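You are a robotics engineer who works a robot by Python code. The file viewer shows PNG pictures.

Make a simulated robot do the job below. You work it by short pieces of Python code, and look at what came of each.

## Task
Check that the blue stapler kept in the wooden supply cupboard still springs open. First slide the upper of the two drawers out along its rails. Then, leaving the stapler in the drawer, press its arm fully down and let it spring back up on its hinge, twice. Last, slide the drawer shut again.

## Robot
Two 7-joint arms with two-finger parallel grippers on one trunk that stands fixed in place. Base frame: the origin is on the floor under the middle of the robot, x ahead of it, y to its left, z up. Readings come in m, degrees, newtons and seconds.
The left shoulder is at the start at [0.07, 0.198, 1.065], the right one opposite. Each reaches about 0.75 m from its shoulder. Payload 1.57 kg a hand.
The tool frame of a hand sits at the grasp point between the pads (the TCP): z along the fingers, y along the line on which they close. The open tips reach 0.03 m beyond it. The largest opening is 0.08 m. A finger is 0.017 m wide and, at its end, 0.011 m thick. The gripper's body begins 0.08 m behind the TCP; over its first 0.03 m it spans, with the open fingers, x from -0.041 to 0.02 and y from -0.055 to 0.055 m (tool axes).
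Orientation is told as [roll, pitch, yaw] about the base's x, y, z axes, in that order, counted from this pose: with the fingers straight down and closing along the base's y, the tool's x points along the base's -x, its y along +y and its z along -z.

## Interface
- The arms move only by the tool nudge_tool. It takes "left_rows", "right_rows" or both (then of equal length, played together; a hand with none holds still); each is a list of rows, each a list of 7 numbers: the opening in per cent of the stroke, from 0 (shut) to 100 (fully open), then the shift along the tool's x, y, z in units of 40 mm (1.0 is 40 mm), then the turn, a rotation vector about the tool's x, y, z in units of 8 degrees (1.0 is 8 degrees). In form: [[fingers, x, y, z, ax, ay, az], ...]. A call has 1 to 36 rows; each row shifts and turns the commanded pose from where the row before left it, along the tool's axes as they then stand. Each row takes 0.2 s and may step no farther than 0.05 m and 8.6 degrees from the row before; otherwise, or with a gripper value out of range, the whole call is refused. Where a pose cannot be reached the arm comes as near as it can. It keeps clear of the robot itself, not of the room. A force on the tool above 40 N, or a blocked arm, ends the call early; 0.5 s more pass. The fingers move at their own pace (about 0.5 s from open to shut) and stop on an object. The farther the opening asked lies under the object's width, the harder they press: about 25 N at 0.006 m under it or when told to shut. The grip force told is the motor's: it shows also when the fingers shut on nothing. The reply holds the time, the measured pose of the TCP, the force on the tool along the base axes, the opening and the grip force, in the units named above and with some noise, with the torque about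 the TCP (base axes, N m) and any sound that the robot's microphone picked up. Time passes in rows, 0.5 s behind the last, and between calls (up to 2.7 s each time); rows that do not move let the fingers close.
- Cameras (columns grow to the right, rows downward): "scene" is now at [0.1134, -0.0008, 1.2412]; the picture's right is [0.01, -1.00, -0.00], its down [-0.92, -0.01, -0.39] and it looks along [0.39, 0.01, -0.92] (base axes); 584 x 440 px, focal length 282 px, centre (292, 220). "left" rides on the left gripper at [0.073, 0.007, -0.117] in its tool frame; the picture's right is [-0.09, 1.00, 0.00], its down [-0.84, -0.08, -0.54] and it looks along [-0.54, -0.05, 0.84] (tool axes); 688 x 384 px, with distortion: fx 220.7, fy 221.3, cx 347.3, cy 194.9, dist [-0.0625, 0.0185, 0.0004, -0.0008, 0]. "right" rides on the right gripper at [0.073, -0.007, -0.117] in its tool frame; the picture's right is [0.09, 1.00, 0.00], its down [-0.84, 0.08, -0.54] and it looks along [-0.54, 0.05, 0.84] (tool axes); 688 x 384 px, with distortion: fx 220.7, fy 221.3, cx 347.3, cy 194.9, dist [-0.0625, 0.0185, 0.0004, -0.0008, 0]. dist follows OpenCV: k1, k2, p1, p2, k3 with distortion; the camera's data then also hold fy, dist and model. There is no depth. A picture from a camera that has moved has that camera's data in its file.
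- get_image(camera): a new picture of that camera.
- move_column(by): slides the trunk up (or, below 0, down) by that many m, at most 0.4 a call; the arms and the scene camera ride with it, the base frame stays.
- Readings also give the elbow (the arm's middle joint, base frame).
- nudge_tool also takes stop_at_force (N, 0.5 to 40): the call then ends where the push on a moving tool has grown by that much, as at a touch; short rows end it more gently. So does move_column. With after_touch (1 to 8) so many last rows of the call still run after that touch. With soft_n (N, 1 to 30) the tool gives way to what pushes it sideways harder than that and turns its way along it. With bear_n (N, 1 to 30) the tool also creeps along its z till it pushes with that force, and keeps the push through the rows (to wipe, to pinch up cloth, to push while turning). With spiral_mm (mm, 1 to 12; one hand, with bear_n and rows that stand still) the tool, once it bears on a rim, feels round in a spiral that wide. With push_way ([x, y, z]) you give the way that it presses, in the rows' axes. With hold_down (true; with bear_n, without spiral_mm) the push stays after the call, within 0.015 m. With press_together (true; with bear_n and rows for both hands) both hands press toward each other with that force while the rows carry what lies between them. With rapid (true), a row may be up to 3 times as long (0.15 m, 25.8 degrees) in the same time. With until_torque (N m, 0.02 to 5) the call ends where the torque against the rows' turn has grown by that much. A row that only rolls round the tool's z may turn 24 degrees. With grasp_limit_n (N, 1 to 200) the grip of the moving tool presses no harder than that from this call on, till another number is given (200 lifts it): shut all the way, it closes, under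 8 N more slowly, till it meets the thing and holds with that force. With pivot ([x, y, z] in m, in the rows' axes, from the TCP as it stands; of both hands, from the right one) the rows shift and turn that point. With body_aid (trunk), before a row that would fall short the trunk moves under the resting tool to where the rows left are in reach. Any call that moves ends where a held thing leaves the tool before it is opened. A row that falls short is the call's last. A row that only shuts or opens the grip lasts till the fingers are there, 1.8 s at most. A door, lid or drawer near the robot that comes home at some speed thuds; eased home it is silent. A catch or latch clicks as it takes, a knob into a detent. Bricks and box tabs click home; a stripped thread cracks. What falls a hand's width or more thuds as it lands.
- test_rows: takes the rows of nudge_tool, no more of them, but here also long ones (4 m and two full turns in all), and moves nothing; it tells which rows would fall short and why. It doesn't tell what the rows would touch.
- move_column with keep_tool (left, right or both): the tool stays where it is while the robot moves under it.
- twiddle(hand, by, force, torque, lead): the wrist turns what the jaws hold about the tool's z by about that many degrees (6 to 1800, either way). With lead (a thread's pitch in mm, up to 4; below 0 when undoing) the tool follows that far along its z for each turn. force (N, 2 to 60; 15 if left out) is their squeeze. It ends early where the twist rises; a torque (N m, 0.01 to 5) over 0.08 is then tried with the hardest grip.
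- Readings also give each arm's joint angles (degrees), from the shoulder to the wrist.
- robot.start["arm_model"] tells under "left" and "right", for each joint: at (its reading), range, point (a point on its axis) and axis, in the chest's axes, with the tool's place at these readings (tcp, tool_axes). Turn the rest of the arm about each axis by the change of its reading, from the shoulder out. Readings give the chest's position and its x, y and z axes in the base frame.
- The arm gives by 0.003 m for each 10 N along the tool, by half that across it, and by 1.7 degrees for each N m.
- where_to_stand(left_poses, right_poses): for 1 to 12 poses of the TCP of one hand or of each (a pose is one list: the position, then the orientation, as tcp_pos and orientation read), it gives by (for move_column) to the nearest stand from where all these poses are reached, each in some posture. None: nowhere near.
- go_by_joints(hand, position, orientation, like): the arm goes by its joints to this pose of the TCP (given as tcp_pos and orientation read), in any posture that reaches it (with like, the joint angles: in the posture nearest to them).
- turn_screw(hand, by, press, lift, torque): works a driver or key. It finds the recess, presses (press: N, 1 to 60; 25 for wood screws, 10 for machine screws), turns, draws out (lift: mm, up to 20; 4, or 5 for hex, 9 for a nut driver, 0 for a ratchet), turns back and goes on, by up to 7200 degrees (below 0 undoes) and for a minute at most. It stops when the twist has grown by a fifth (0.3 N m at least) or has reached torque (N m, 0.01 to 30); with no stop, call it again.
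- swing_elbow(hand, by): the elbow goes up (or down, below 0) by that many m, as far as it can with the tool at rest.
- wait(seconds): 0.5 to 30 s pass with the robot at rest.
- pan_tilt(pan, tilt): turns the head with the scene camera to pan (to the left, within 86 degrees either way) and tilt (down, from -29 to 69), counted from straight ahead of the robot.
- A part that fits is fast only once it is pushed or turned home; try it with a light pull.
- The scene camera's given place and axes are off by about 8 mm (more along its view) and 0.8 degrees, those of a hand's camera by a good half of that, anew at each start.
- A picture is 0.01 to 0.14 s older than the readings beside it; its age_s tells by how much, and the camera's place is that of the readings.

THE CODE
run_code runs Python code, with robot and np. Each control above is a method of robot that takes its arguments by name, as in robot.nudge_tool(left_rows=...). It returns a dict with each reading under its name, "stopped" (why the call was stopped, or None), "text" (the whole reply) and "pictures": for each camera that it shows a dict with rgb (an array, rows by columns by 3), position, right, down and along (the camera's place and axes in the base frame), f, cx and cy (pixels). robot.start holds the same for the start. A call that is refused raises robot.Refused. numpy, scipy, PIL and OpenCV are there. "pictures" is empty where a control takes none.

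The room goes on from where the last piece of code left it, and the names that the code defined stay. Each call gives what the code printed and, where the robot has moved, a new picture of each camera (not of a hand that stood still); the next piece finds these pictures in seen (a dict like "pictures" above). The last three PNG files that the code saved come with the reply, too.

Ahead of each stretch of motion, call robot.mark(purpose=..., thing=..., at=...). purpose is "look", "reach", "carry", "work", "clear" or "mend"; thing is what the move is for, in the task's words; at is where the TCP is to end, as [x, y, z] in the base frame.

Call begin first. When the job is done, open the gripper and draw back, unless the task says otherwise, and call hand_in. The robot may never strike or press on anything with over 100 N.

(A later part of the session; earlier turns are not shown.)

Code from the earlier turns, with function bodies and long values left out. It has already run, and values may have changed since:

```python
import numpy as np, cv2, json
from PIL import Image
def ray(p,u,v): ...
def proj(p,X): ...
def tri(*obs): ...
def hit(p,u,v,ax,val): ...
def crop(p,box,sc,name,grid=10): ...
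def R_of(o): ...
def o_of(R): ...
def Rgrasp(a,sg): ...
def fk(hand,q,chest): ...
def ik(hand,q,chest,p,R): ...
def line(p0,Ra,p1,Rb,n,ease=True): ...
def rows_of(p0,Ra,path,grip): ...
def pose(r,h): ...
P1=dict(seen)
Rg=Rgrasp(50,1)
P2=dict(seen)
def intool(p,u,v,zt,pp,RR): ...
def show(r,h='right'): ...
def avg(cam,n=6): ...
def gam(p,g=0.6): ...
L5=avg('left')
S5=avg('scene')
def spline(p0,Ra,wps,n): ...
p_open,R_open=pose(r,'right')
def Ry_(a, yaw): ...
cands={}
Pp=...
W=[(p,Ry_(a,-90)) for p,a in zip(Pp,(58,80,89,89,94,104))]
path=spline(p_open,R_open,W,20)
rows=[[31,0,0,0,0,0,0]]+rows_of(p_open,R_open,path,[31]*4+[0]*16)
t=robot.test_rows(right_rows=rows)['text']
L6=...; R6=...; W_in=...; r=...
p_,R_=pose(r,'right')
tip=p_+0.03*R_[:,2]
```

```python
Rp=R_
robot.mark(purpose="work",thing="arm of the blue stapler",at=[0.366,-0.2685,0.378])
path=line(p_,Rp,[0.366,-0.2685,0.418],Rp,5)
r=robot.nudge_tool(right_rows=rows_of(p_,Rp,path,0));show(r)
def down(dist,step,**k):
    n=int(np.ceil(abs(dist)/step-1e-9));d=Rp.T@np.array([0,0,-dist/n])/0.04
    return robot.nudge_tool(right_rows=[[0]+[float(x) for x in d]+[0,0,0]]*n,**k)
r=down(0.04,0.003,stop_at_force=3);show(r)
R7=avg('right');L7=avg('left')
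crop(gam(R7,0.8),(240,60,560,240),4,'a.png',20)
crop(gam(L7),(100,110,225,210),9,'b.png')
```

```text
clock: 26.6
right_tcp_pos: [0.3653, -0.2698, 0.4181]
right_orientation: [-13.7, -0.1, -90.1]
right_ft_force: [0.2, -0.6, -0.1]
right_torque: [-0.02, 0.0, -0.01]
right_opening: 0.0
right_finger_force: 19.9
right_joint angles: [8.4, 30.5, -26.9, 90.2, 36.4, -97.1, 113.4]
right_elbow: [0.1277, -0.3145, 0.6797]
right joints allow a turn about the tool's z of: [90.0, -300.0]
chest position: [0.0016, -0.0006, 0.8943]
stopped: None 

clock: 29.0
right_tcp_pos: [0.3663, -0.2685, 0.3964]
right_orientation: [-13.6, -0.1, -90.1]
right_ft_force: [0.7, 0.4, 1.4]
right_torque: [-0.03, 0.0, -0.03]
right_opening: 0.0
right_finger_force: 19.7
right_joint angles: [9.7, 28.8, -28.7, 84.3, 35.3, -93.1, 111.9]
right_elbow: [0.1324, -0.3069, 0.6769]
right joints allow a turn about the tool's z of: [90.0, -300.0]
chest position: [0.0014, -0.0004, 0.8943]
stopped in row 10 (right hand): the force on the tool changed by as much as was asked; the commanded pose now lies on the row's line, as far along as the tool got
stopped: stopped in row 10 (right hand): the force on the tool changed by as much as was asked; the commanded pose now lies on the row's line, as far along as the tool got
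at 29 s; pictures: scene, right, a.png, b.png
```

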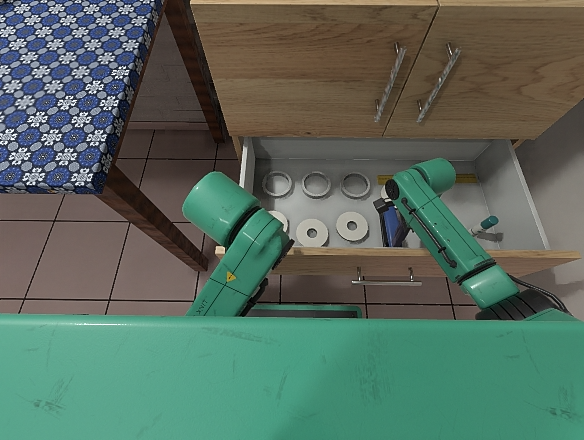

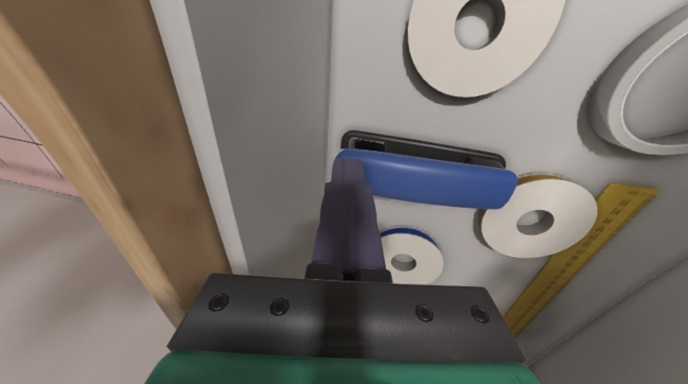

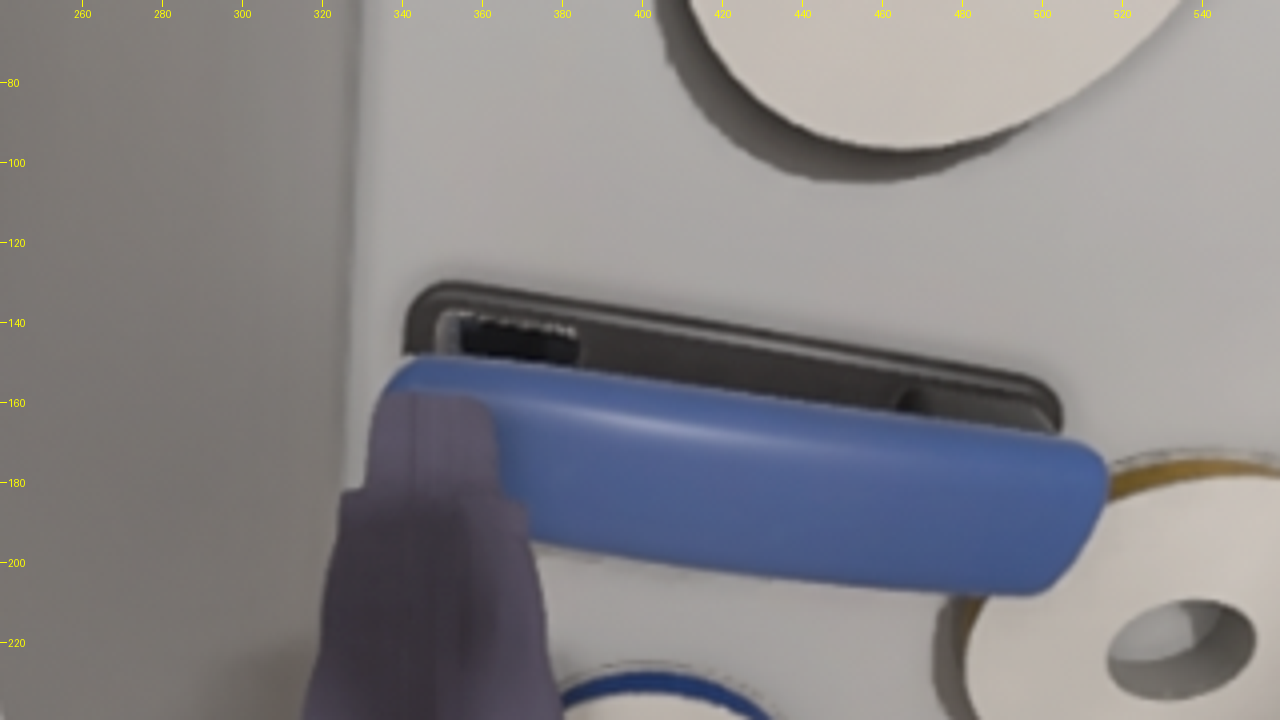

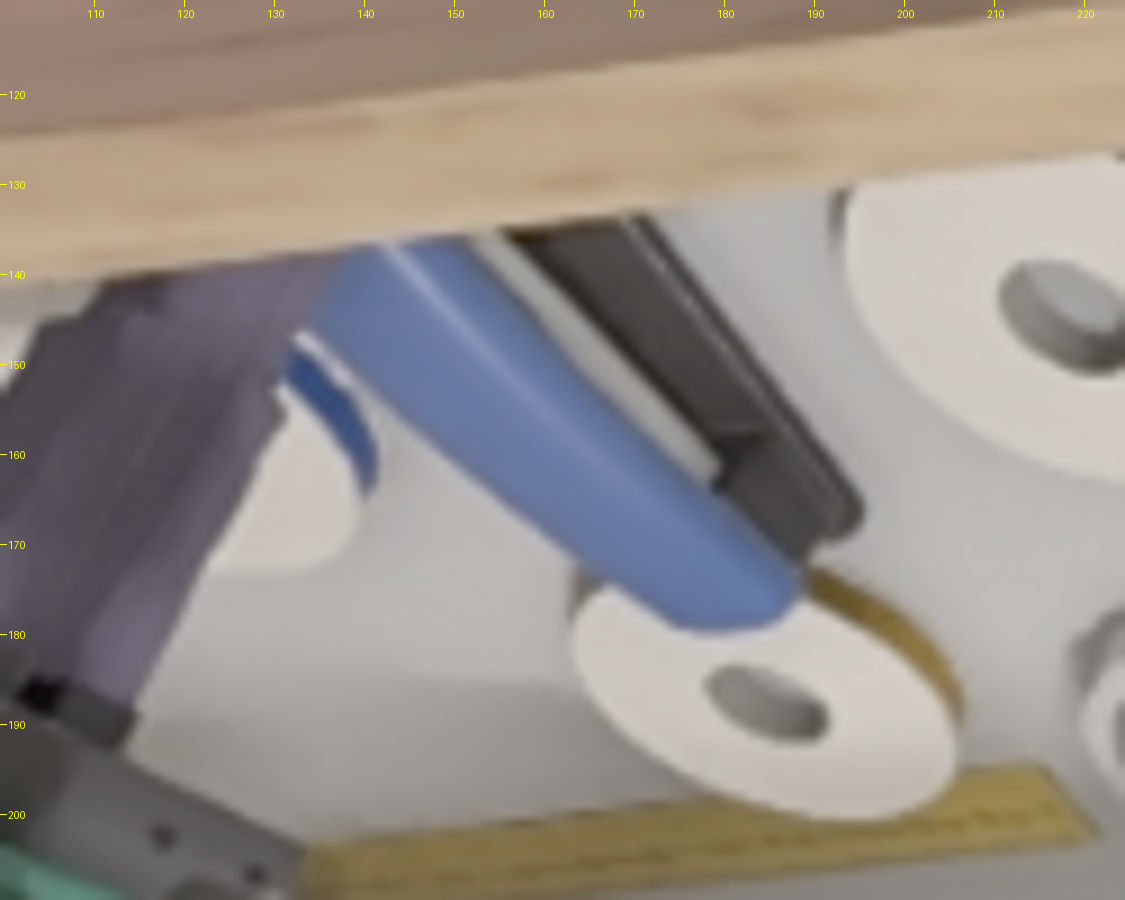

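```python
p_touch=np.array(r['right_tcp_pos'])
way=np.array([-0.12,0,-1.0])
def stroke(dist,step):
    n=int(np.ceil(abs(dist)/step-1e-9));d=Rp.T@(way*dist/n)/0.04
    return [[0]+[float(x) for x in d]+[0,0,0]]*n
r=robot.nudge_tool(right_rows=stroke(0.032,0.002),stop_at_force=20);show(r)
R8=avg('right');L8=avg('left')
crop(gam(R8,0.8),(240,60,560,240),4,'a.png',20)
crop(gam(L8),(100,110,225,210),9,'b.png')
```

```text
clock: 32.3
right_tcp_pos: [0.3631, -0.2682, 0.3797]
right_orientation: [-13.9, -0.3, -90.1]
right_ft_force: [-2.4, 0.4, 9.0]
right_torque: [-0.02, 0.07, -0.02]
right_opening: 0.0
right_finger_force: 19.6
right_joint angles: [10.3, 27.5, -29.8, 80.2, 34.4, -90.4, 110.9]
right_elbow: [0.1335, -0.3005, 0.6762]
right joints allow a turn about the tool's z of: [90.0, -300.0]
chest position: [0.0001, 0.0002, 0.8942]
heard: thud
stopped in row 14 (right hand): the force on the tool changed by as much as was asked; the commanded pose now lies on the row's line, as far along as the tool got
stopped: stopped in row 14 (right hand): the force on the tool changed by as much as was asked; the commanded pose now lies on the row's line, as far along as the tool got
at 32 s; pictures: scene, right, a.png, b.png
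```

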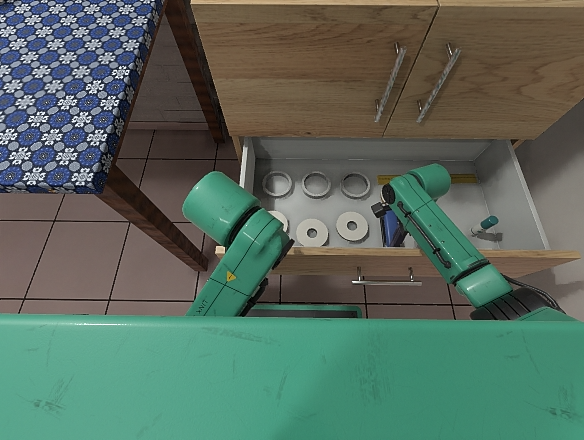

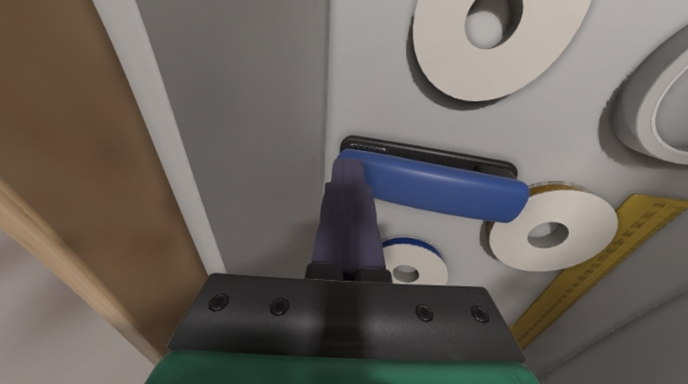

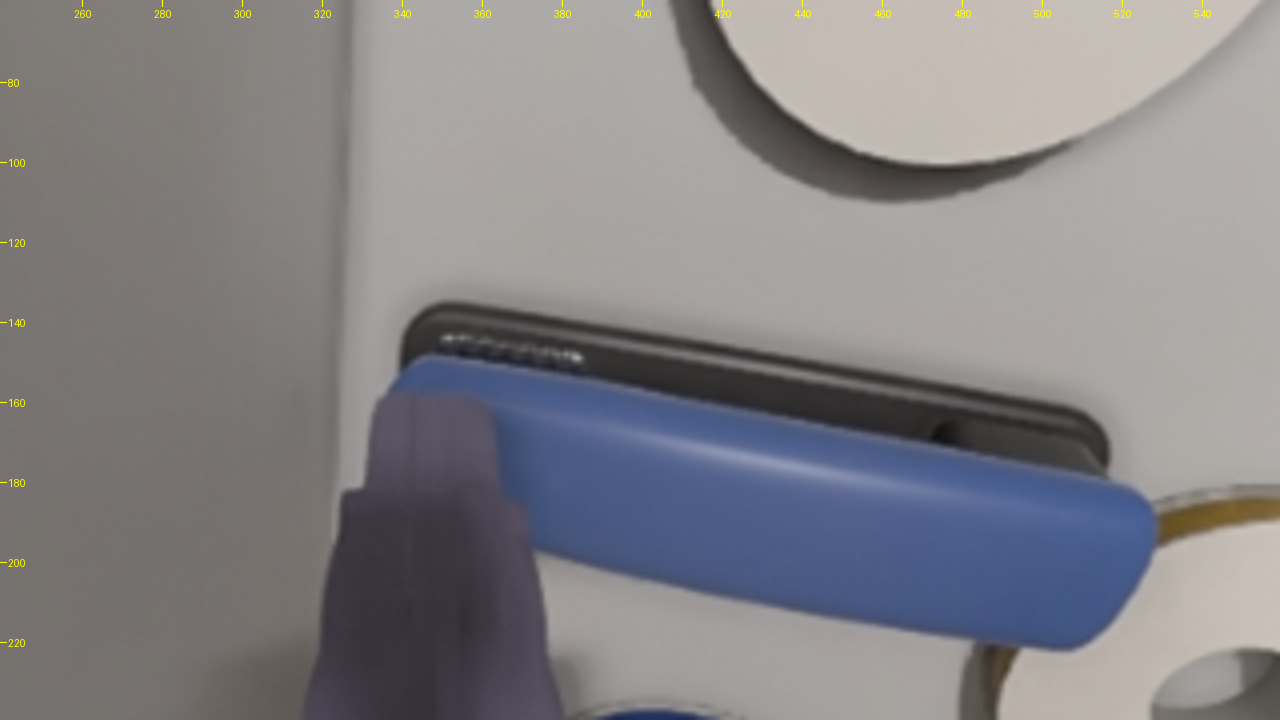

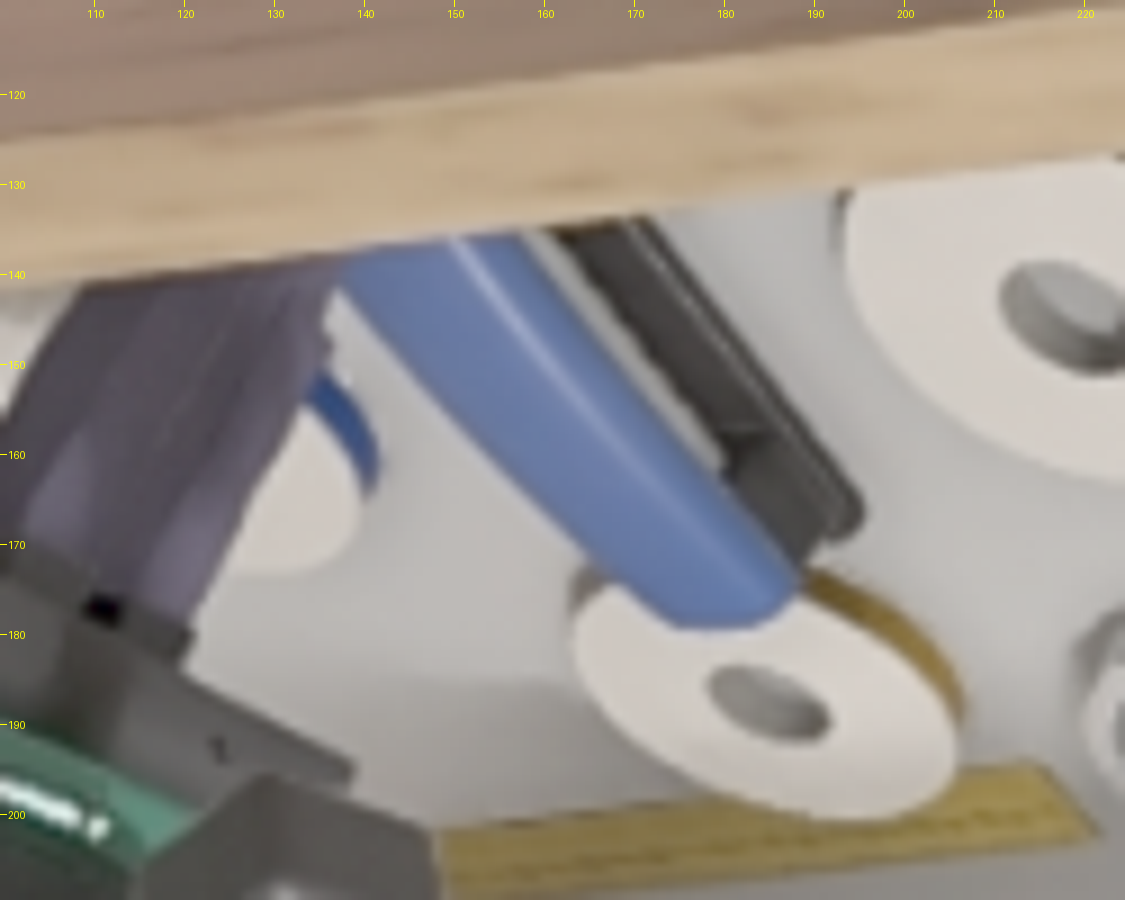

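```python
r=robot.nudge_tool(right_rows=stroke(0.006,0.002));show(r)
R9=avg('right');L9=avg('left')
crop(gam(R9,0.8),(240,60,560,240),4,'a.png',20)
crop(gam(L9),(100,110,225,210),9,'b.png')
```

```text
clock: 33.1
right_tcp_pos: [0.3634, -0.2691, 0.378]
right_orientation: [-13.7, -0.5, -89.9]
right_ft_force: [-3.4, 1.9, 21.2]
right_torque: [-0.02, 0.05, 0.03]
right_opening: 0.0
right_finger_force: 19.9
right_joint angles: [10.5, 27.3, -30.0, 79.5, 34.3, -89.9, 110.8]
right_elbow: [0.1351, -0.301, 0.6776]
right joints allow a turn about the tool's z of: [90.0, -300.0]
chest position: [-0.001, 0.0009, 0.8937]
stopped: None
at 33 s; pictures: scene, a.png, b.png
```

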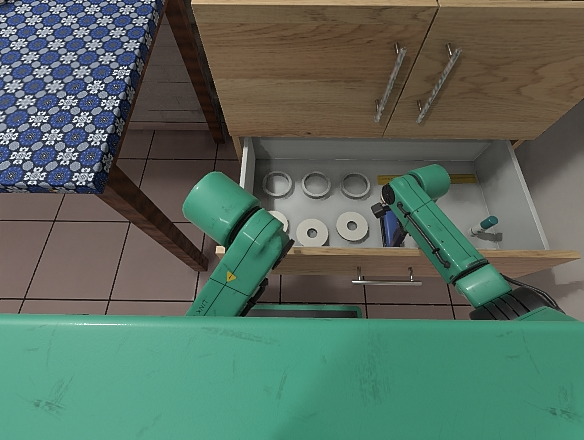

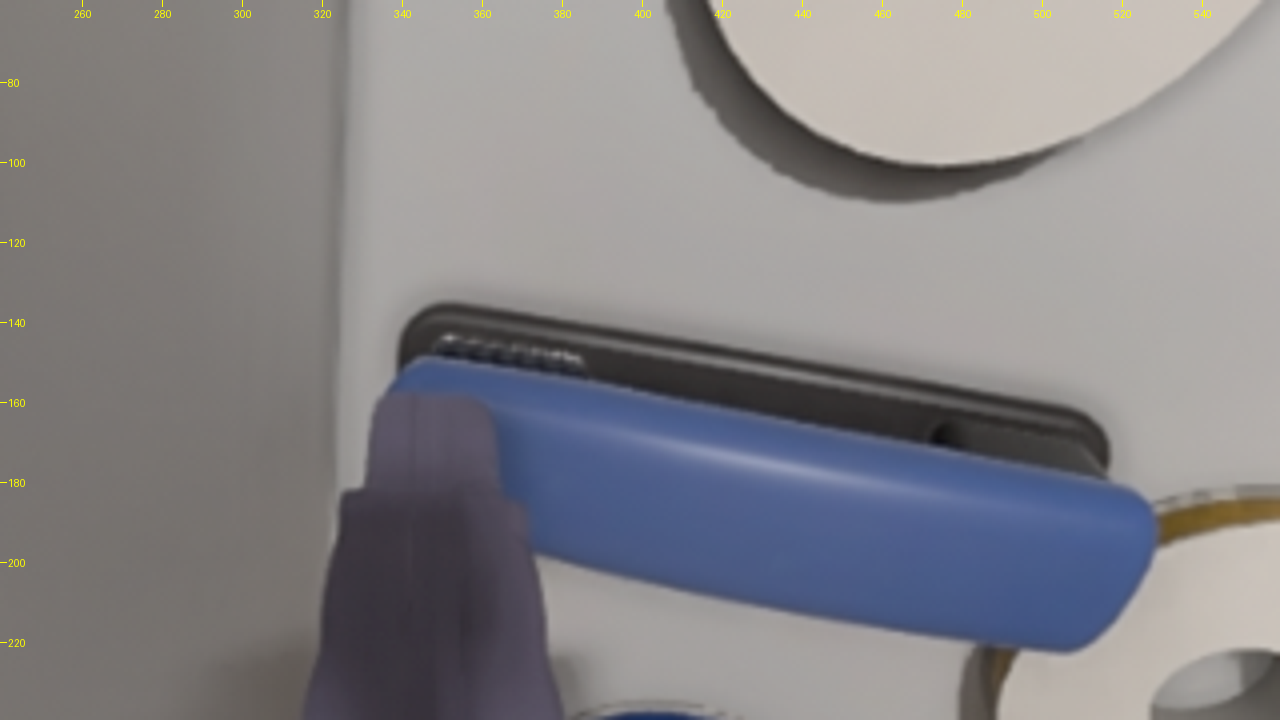

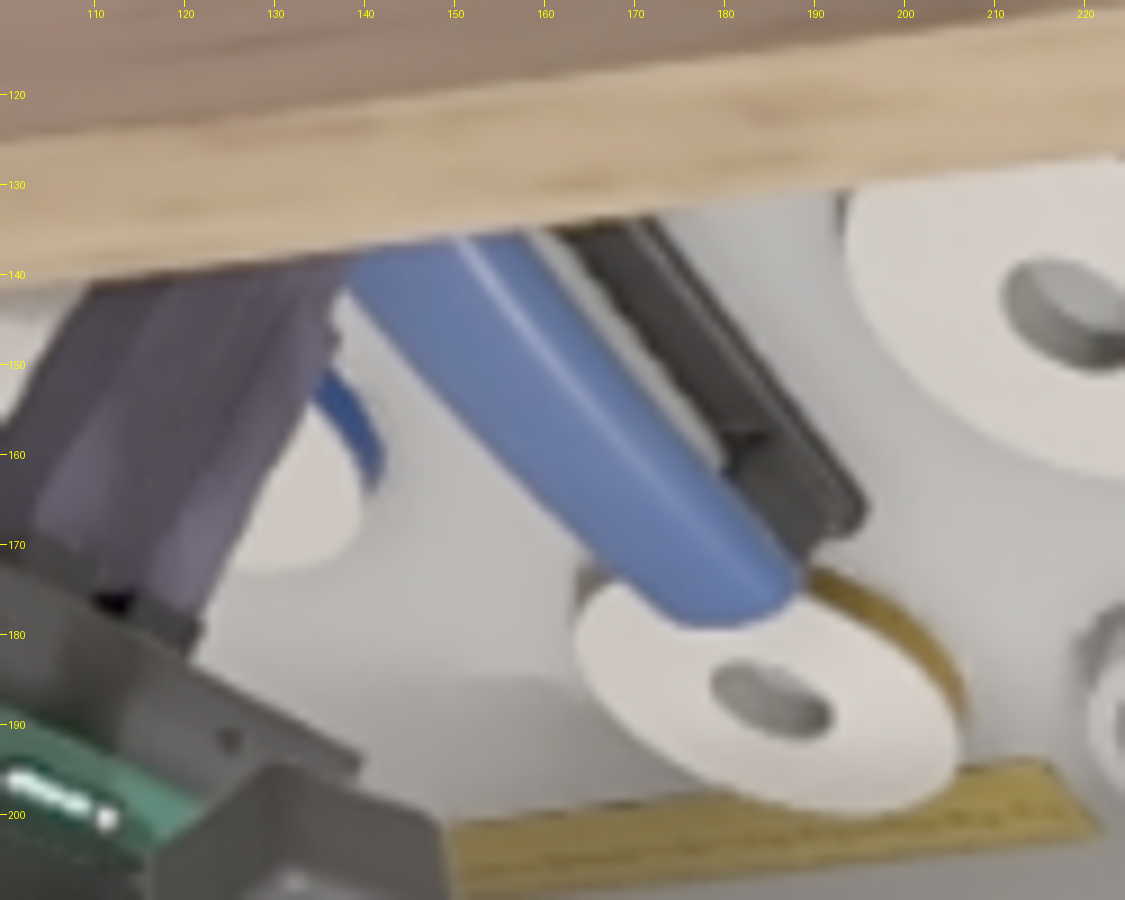

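```python
r=robot.nudge_tool(right_rows=stroke(-0.037,0.0075));show(r)
R10=avg('right');L10=avg('left')
crop(gam(L10),(100,110,225,210),9,'b.png')
```

```text
clock: 34.5
right_tcp_pos: [0.3667, -0.2687, 0.4088]
right_orientation: [-13.7, -0.1, -90.2]
right_ft_force: [-0.4, 0.2, -0.3]
right_torque: [0.0, 0.01, 0.01]
right_opening: 0.0
right_finger_force: 19.7
right_joint angles: [9.3, 29.0, -27.2, 87.2, 35.2, -95.9, 112.2]
right_elbow: [0.1322, -0.3101, 0.6766]
right joints allow a turn about the tool's z of: [90.0, -300.0]
chest position: [0.0012, -0.0016, 0.8957]
stopped: None
at 35 s; pictures: scene, right, b.png
```

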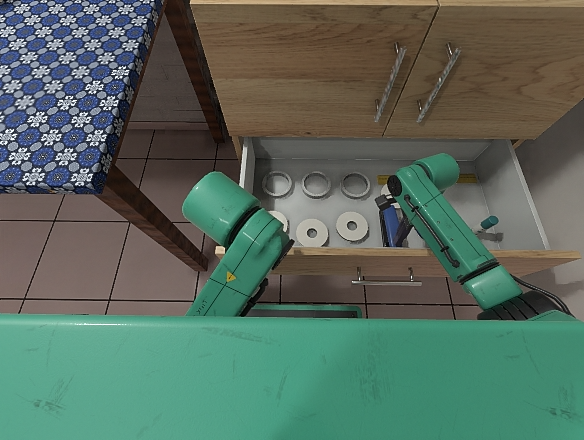

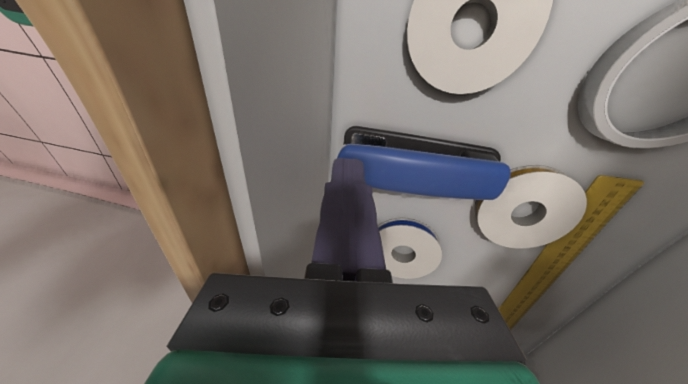

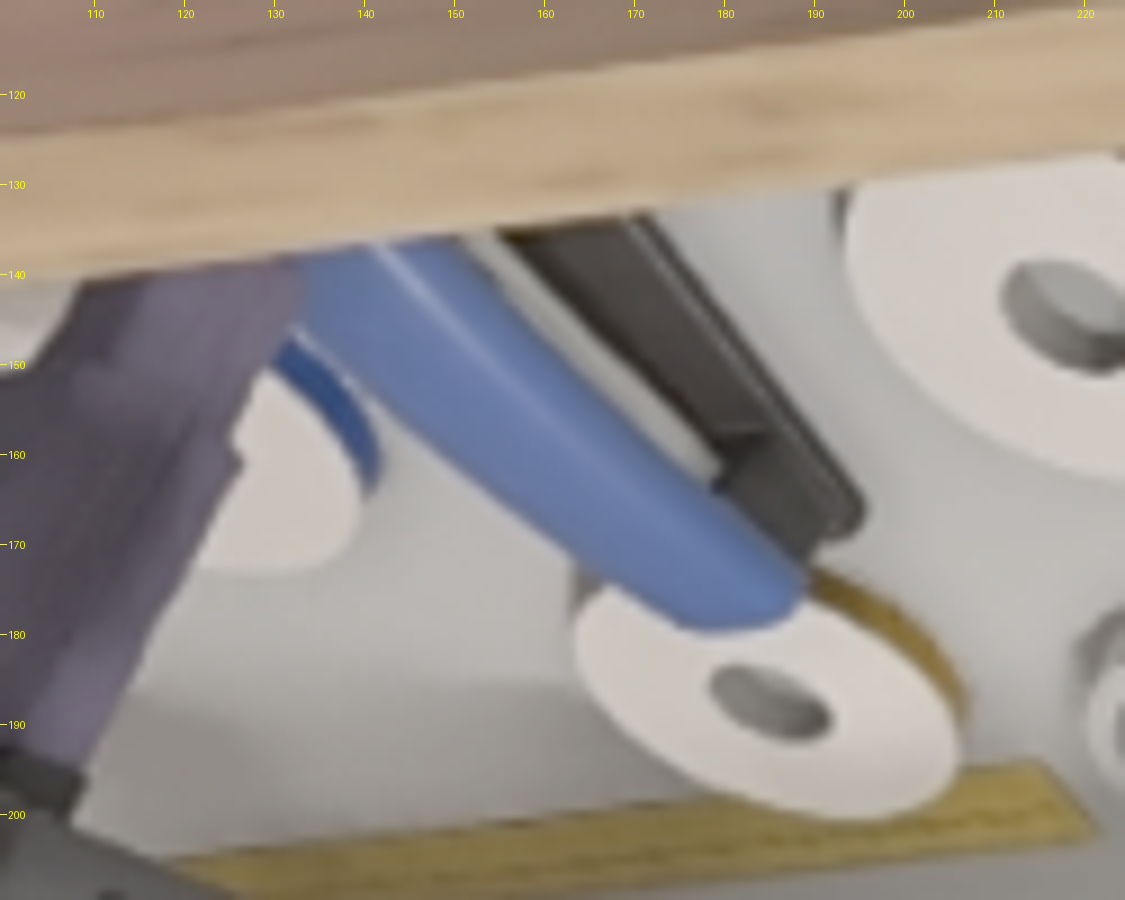

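```python
robot.mark(purpose="work",thing="arm of the blue stapler",at=[0.363,-0.269,0.378])
r=robot.nudge_tool(right_rows=stroke(0.025,0.005)+stroke(0.012,0.003));show(r)
L11=avg('left')
crop(gam(L11),(100,110,225,210),9,'b.png')
```

```text
clock: 36.6
right_tcp_pos: [0.3633, -0.2679, 0.3794]
right_orientation: [-13.7, -0.4, -90.1]
right_ft_force: [-3.2, -1.1, 19.1]
right_torque: [-0.08, 0.03, -0.01]
right_opening: 0.0
right_finger_force: 20.1
right_joint angles: [10.2, 26.8, -29.4, 79.6, 33.6, -90.2, 110.6]
right_elbow: [0.133, -0.2975, 0.6731]
right joints allow a turn about the tool's z of: [90.0, -300.0]
chest position: [-0.0018, 0.0007, 0.8957]
heard: thud
stopped: None
at 37 s; pictures: scene, right, b.png
```

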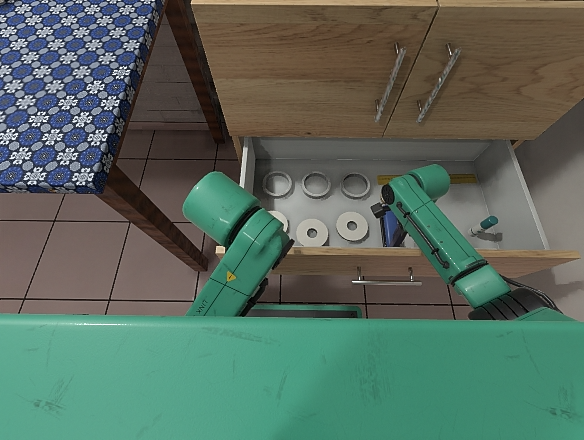

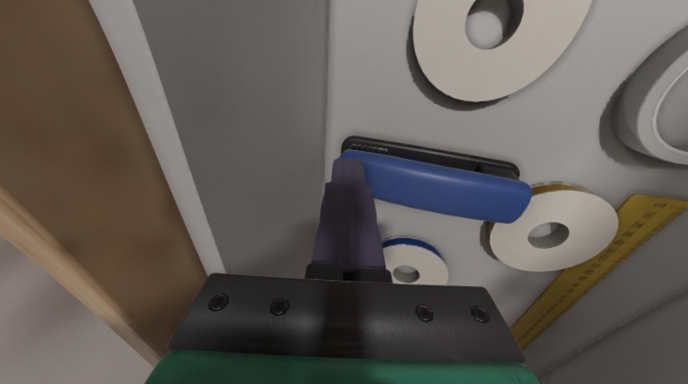

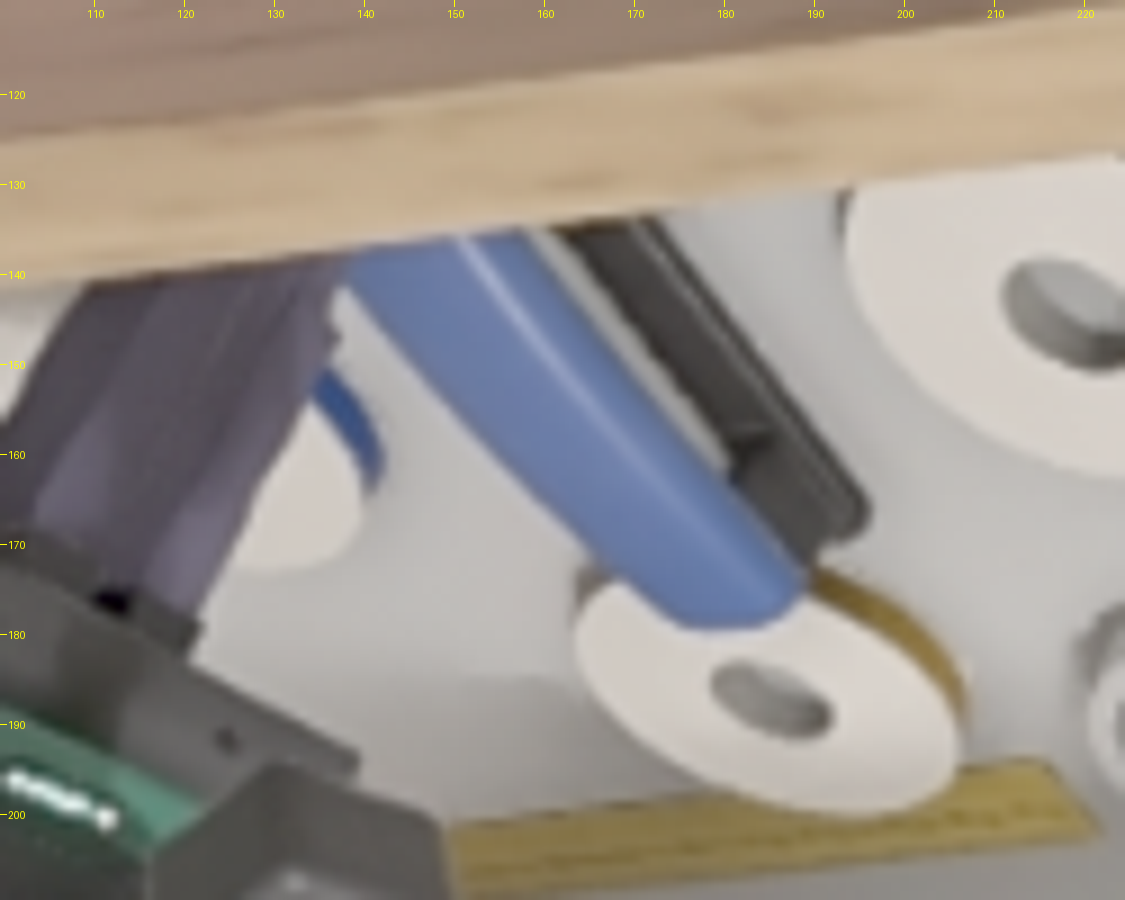

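```python
p_up=np.array([0.3667,-0.2687,0.4088]);R_up=R_of([-13.7,-0.1,-90.1])
W=[([0.368,-0.268,0.465],Ry_(103,-90))]+W_in[4:0:-1]+[([0.2165,-0.229,0.431],Ry_(56,-90))]
path=spline(p_up,R_up,W,20)
rows=stroke(-0.037,0.0075)+rows_of(p_up,R_up,path,[0]*15+[31]*5)
t=robot.test_rows(right_rows=rows)['text'];print(t, max(np.linalg.norm(x[4:]) for x in rows)*8)
if t.startswith('every'):
    robot.mark(purpose="reach",thing="handle of the upper drawer",at=[0.237,-0.227,0.401])
    r=robot.nudge_tool(right_rows=rows);show(r)
    L12=avg('left')
    crop(gam(L12),(100,110,225,210),9,'b.png')
```

```text
every row is in reach 6.048643674823802
clock: 42.1
right_tcp_pos: [0.2165, -0.2295, 0.4322]
right_orientation: [33.8, 0.0, -89.9]
right_ft_force: [-0.7, 0.8, -0.3]
right_torque: [0.02, 0.01, -0.03]
right_opening: 0.0252
right_finger_force: 0.0
right_joint angles: [-64.5, -0.6, -5.1, 125.8, -10.6, -27.8, 97.8]
right_elbow: [-0.1429, -0.1929, 0.76]
right joints allow a turn about the tool's z of: [30.0, -360.0]
chest position: [-0.0007, -0.0003, 0.8956]
stopped: None
at 42 s; pictures: scene, right, b.png
```

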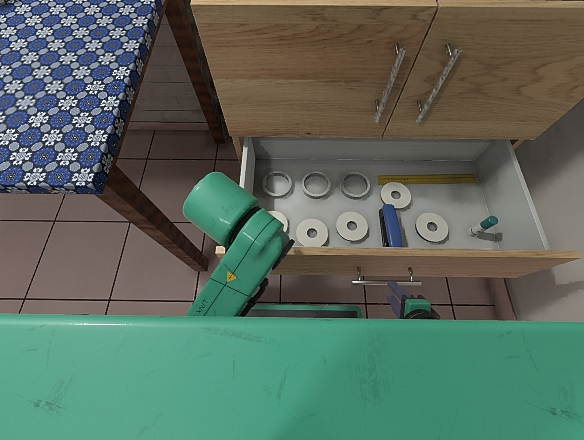

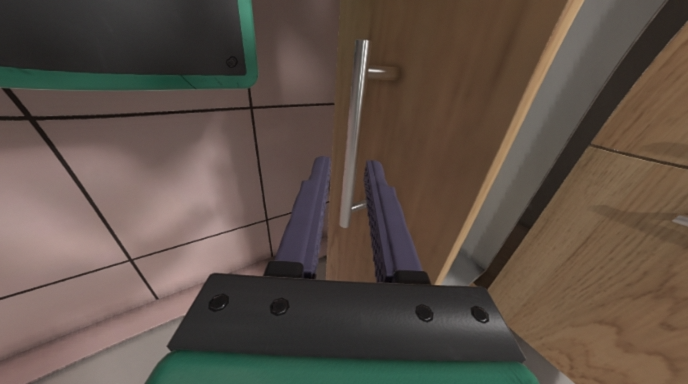

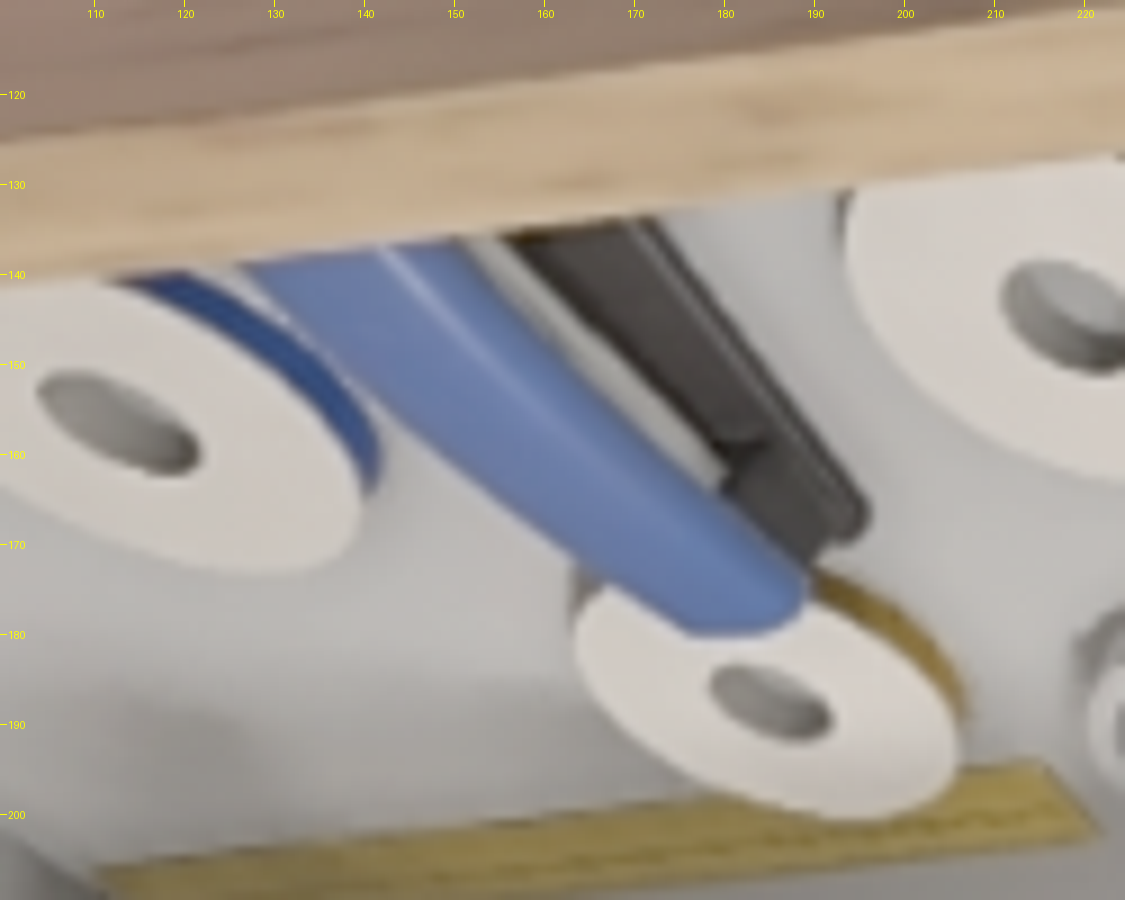

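```python
p_,R_=pose(r,'right')
path=line(p_,R_,[0.2372,-0.2274,0.401],Rg,5,False)
r=robot.nudge_tool(right_rows=rows_of(p_,R_,path,31)+[[0,0,0,0,0,0,0]]);show(r)
```

```text
clock: 44.0
right_tcp_pos: [0.2386, -0.228, 0.4017]
right_orientation: [40.3, 0.1, -89.8]
right_ft_force: [2.0, -0.3, 0.9]
right_torque: [0.02, -0.11, 0.03]
right_opening: 0.0115
right_finger_force: 24.9
right_joint angles: [-57.4, -3.2, -3.5, 113.8, -9.9, -16.4, 95.8]
right_elbow: [-0.1271, -0.185, 0.7364]
right joints allow a turn about the tool's z of: [30.0, -360.0]
chest position: [-0.0006, -0.0001, 0.8956]
stopped: None
at 44 s; pictures: scene, right
```

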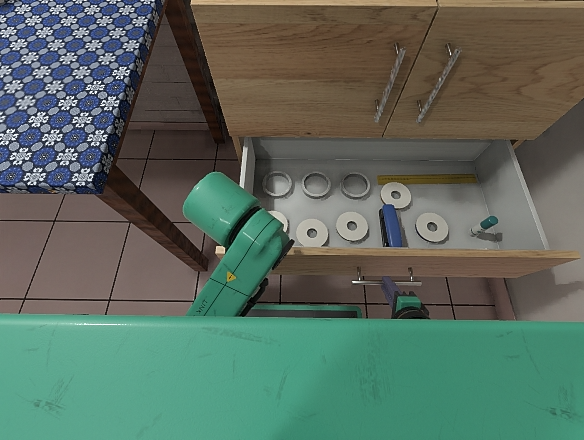

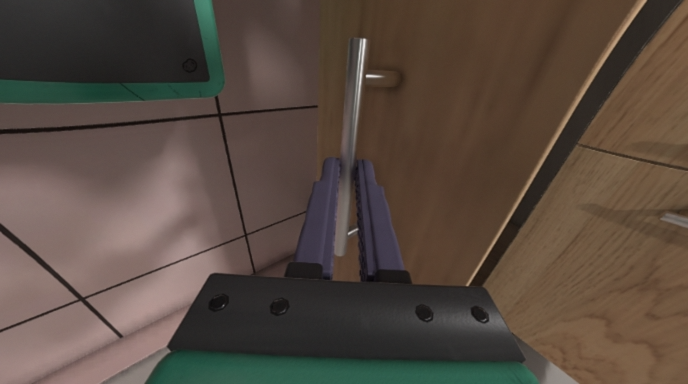

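```python
p_,R_=pose(r,'right')
robot.mark(purpose="work",thing="upper drawer",at=[0.557,-0.227,0.401])
path=line(p_,Rg,[0.545,-0.2272,p_[2]-0.0005],Rg,26)
r=robot.nudge_tool(right_rows=rows_of(p_,Rg,path,0),soft_n=4);show(r)
if r['stopped'] is None:
    p_,R_=pose(r,'right')
    path=line(p_,R_,p_+[0.022,0,0],R_,10,False)
    r=robot.nudge_tool(right_rows=rows_of(p_,R_,path,0),stop_at_force=9);show(r)
```

```text
clock: 49.7
right_tcp_pos: [0.5492, -0.2273, 0.4007]
right_orientation: [39.6, 0.0, -90.0]
right_ft_force: [6.6, -0.7, -5.9]
right_torque: [0.08, 0.06, 0.04]
right_opening: 0.0116
right_finger_force: 24.8
right_joint angles: [9.4, -2.0, -3.0, 67.2, -5.4, -37.0, 95.9]
right_elbow: [0.1403, -0.189, 0.6528]
right joints allow a turn about the tool's z of: [30.0, -360.0]
chest position: [0.0024, -0.0012, 0.8953]
stopped: None 

clock: 51.8
right_tcp_pos: [0.5582, -0.2276, 0.4008]
right_orientation: [39.2, 0.1, -89.9]
right_ft_force: [-3.6, 0.7, 0.8]
right_torque: [0.0, 0.11, -0.09]
right_opening: 0.0116
right_finger_force: 24.9
right_joint angles: [12.1, -1.9, -3.0, 63.8, -5.0, -36.8, 95.7]
right_elbow: [0.1488, -0.1895, 0.657]
right joints allow a turn about the tool's z of: [30.0, -360.0]
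chest position: [0.0013, -0.0007, 0.8961]
heard: click
stopped in row 8 (right hand): the force on the tool changed by as much as was asked; the commanded pose now lies on the row's line, as far along as the tool got
stopped: stopped in row 8 (right hand): the force on the tool changed by as much as was asked; the commanded pose now lies on the row's line, as far along as the tool got
at 52 s; pictures: scene, right
```

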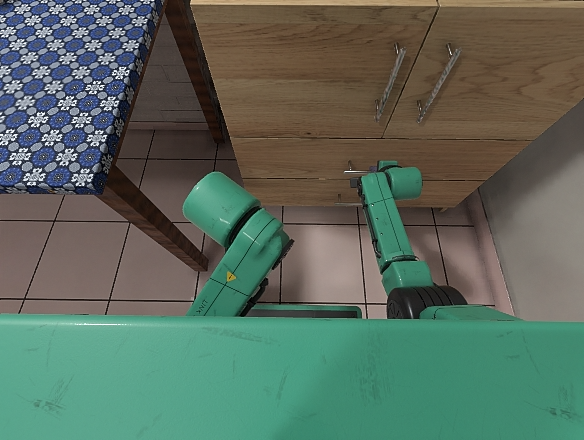

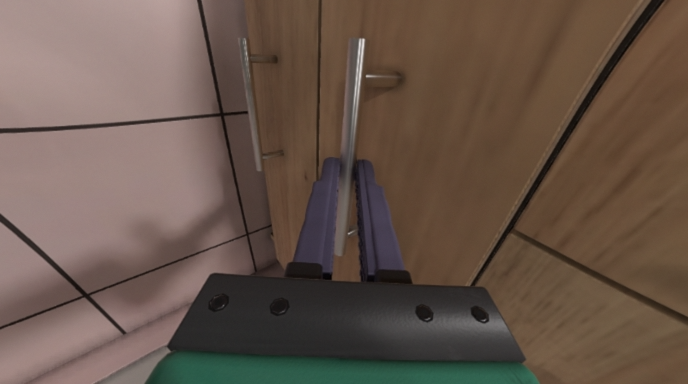

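```python
p_,R_=pose(r,'right')
end=p_+np.array([-0.12,0,0.09])
robot.mark(purpose="clear",thing="handle of the upper drawer",at=[float(x) for x in end])
path=spline(p_,R_,[(p_-0.045*R_[:,2],R_),(end,R_)],10)
r=robot.nudge_tool(right_rows=[[31,0,0,0,0,0,0]]+rows_of(p_,R_,path,[31]*5+[100]*5));show(r)
S13=avg('scene');L13=avg('left')
a=np.hstack([P1['scene']['rgb'][110:230,215:545],]);b=S13['rgb'][110:230,215:545]
Image.fromarray(np.vstack([a,b])).resize((1320,960),Image.BICUBIC).save('a.png')
Image.fromarray(np.vstack([P2['left']['rgb'][120:300,100:440],L13['rgb'][120:300,100:440]])).resize((1020,1080),Image.BICUBIC).save('b.png')
```

```text
clock: 55.0
right_tcp_pos: [0.4374, -0.2289, 0.493]
right_orientation: [39.6, -0.1, -89.9]
right_ft_force: [-0.1, -0.8, -1.0]
right_torque: [-0.01, 0.02, -0.01]
right_opening: 0.0798
right_finger_force: 0.0
right_joint angles: [-19.1, -3.6, -3.4, 115.0, -5.8, -56.4, 91.8]
right_elbow: [0.0134, -0.1806, 0.651]
right joints allow a turn about the tool's z of: [10.0, -360.0]
chest position: [0.0008, -0.0007, 0.8964]
stopped: None
at 55 s; pictures: scene, right, a.png, b.png
```

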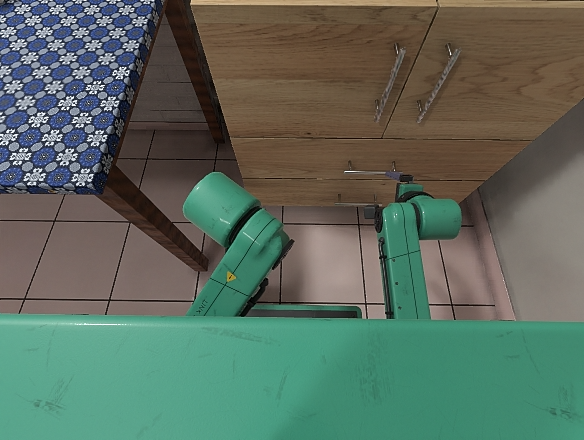

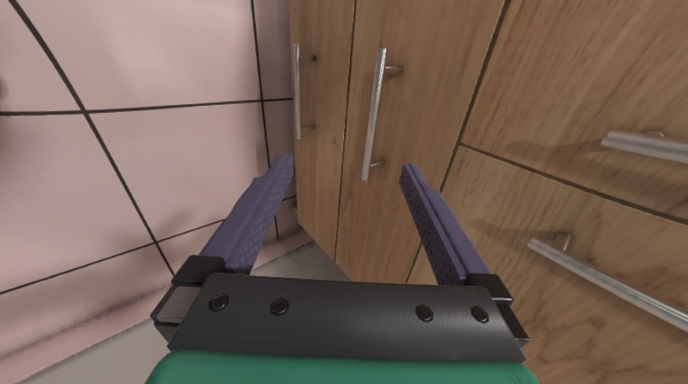

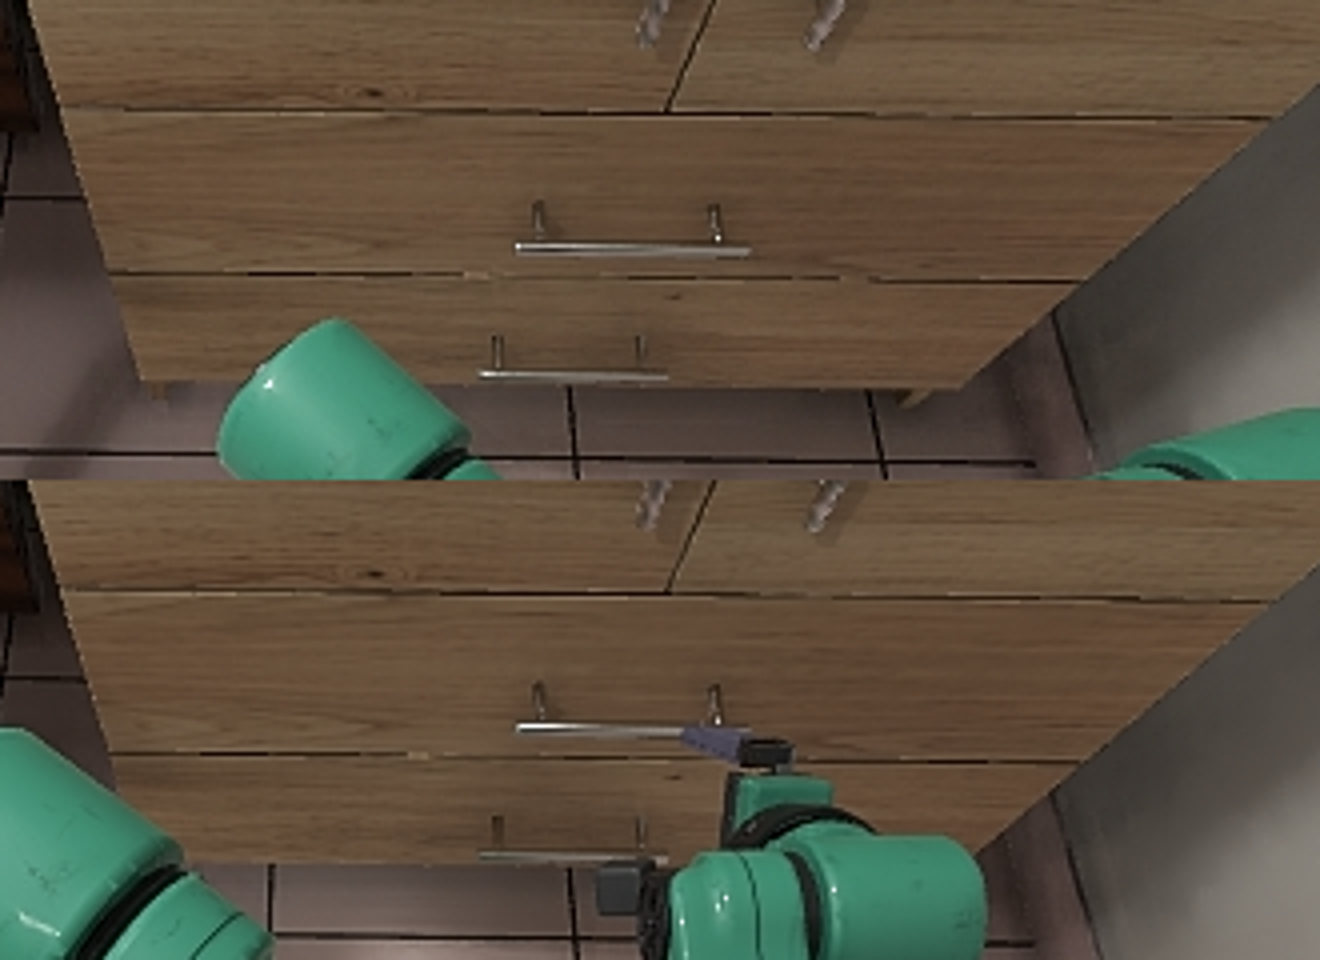

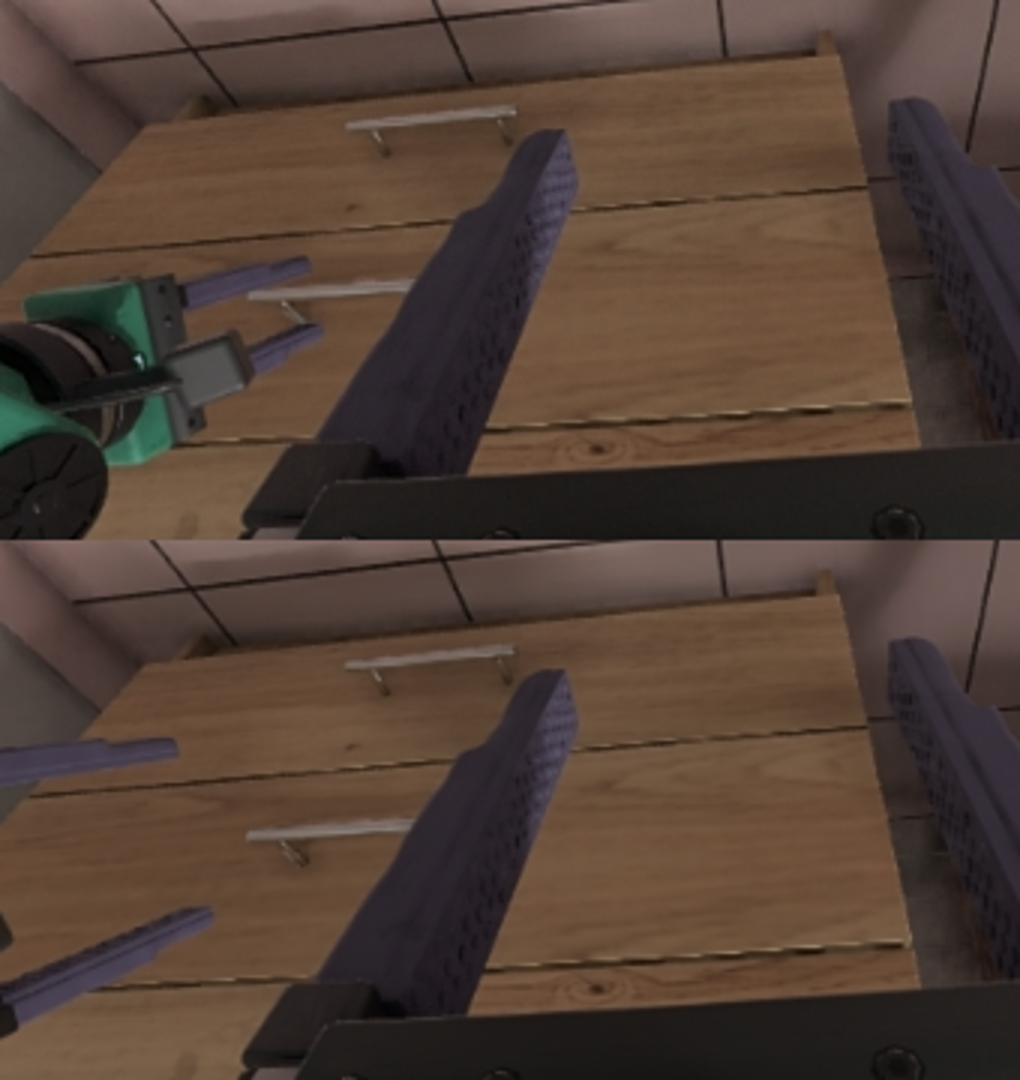

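Request:
hand_in()

```text
Handed in.
```

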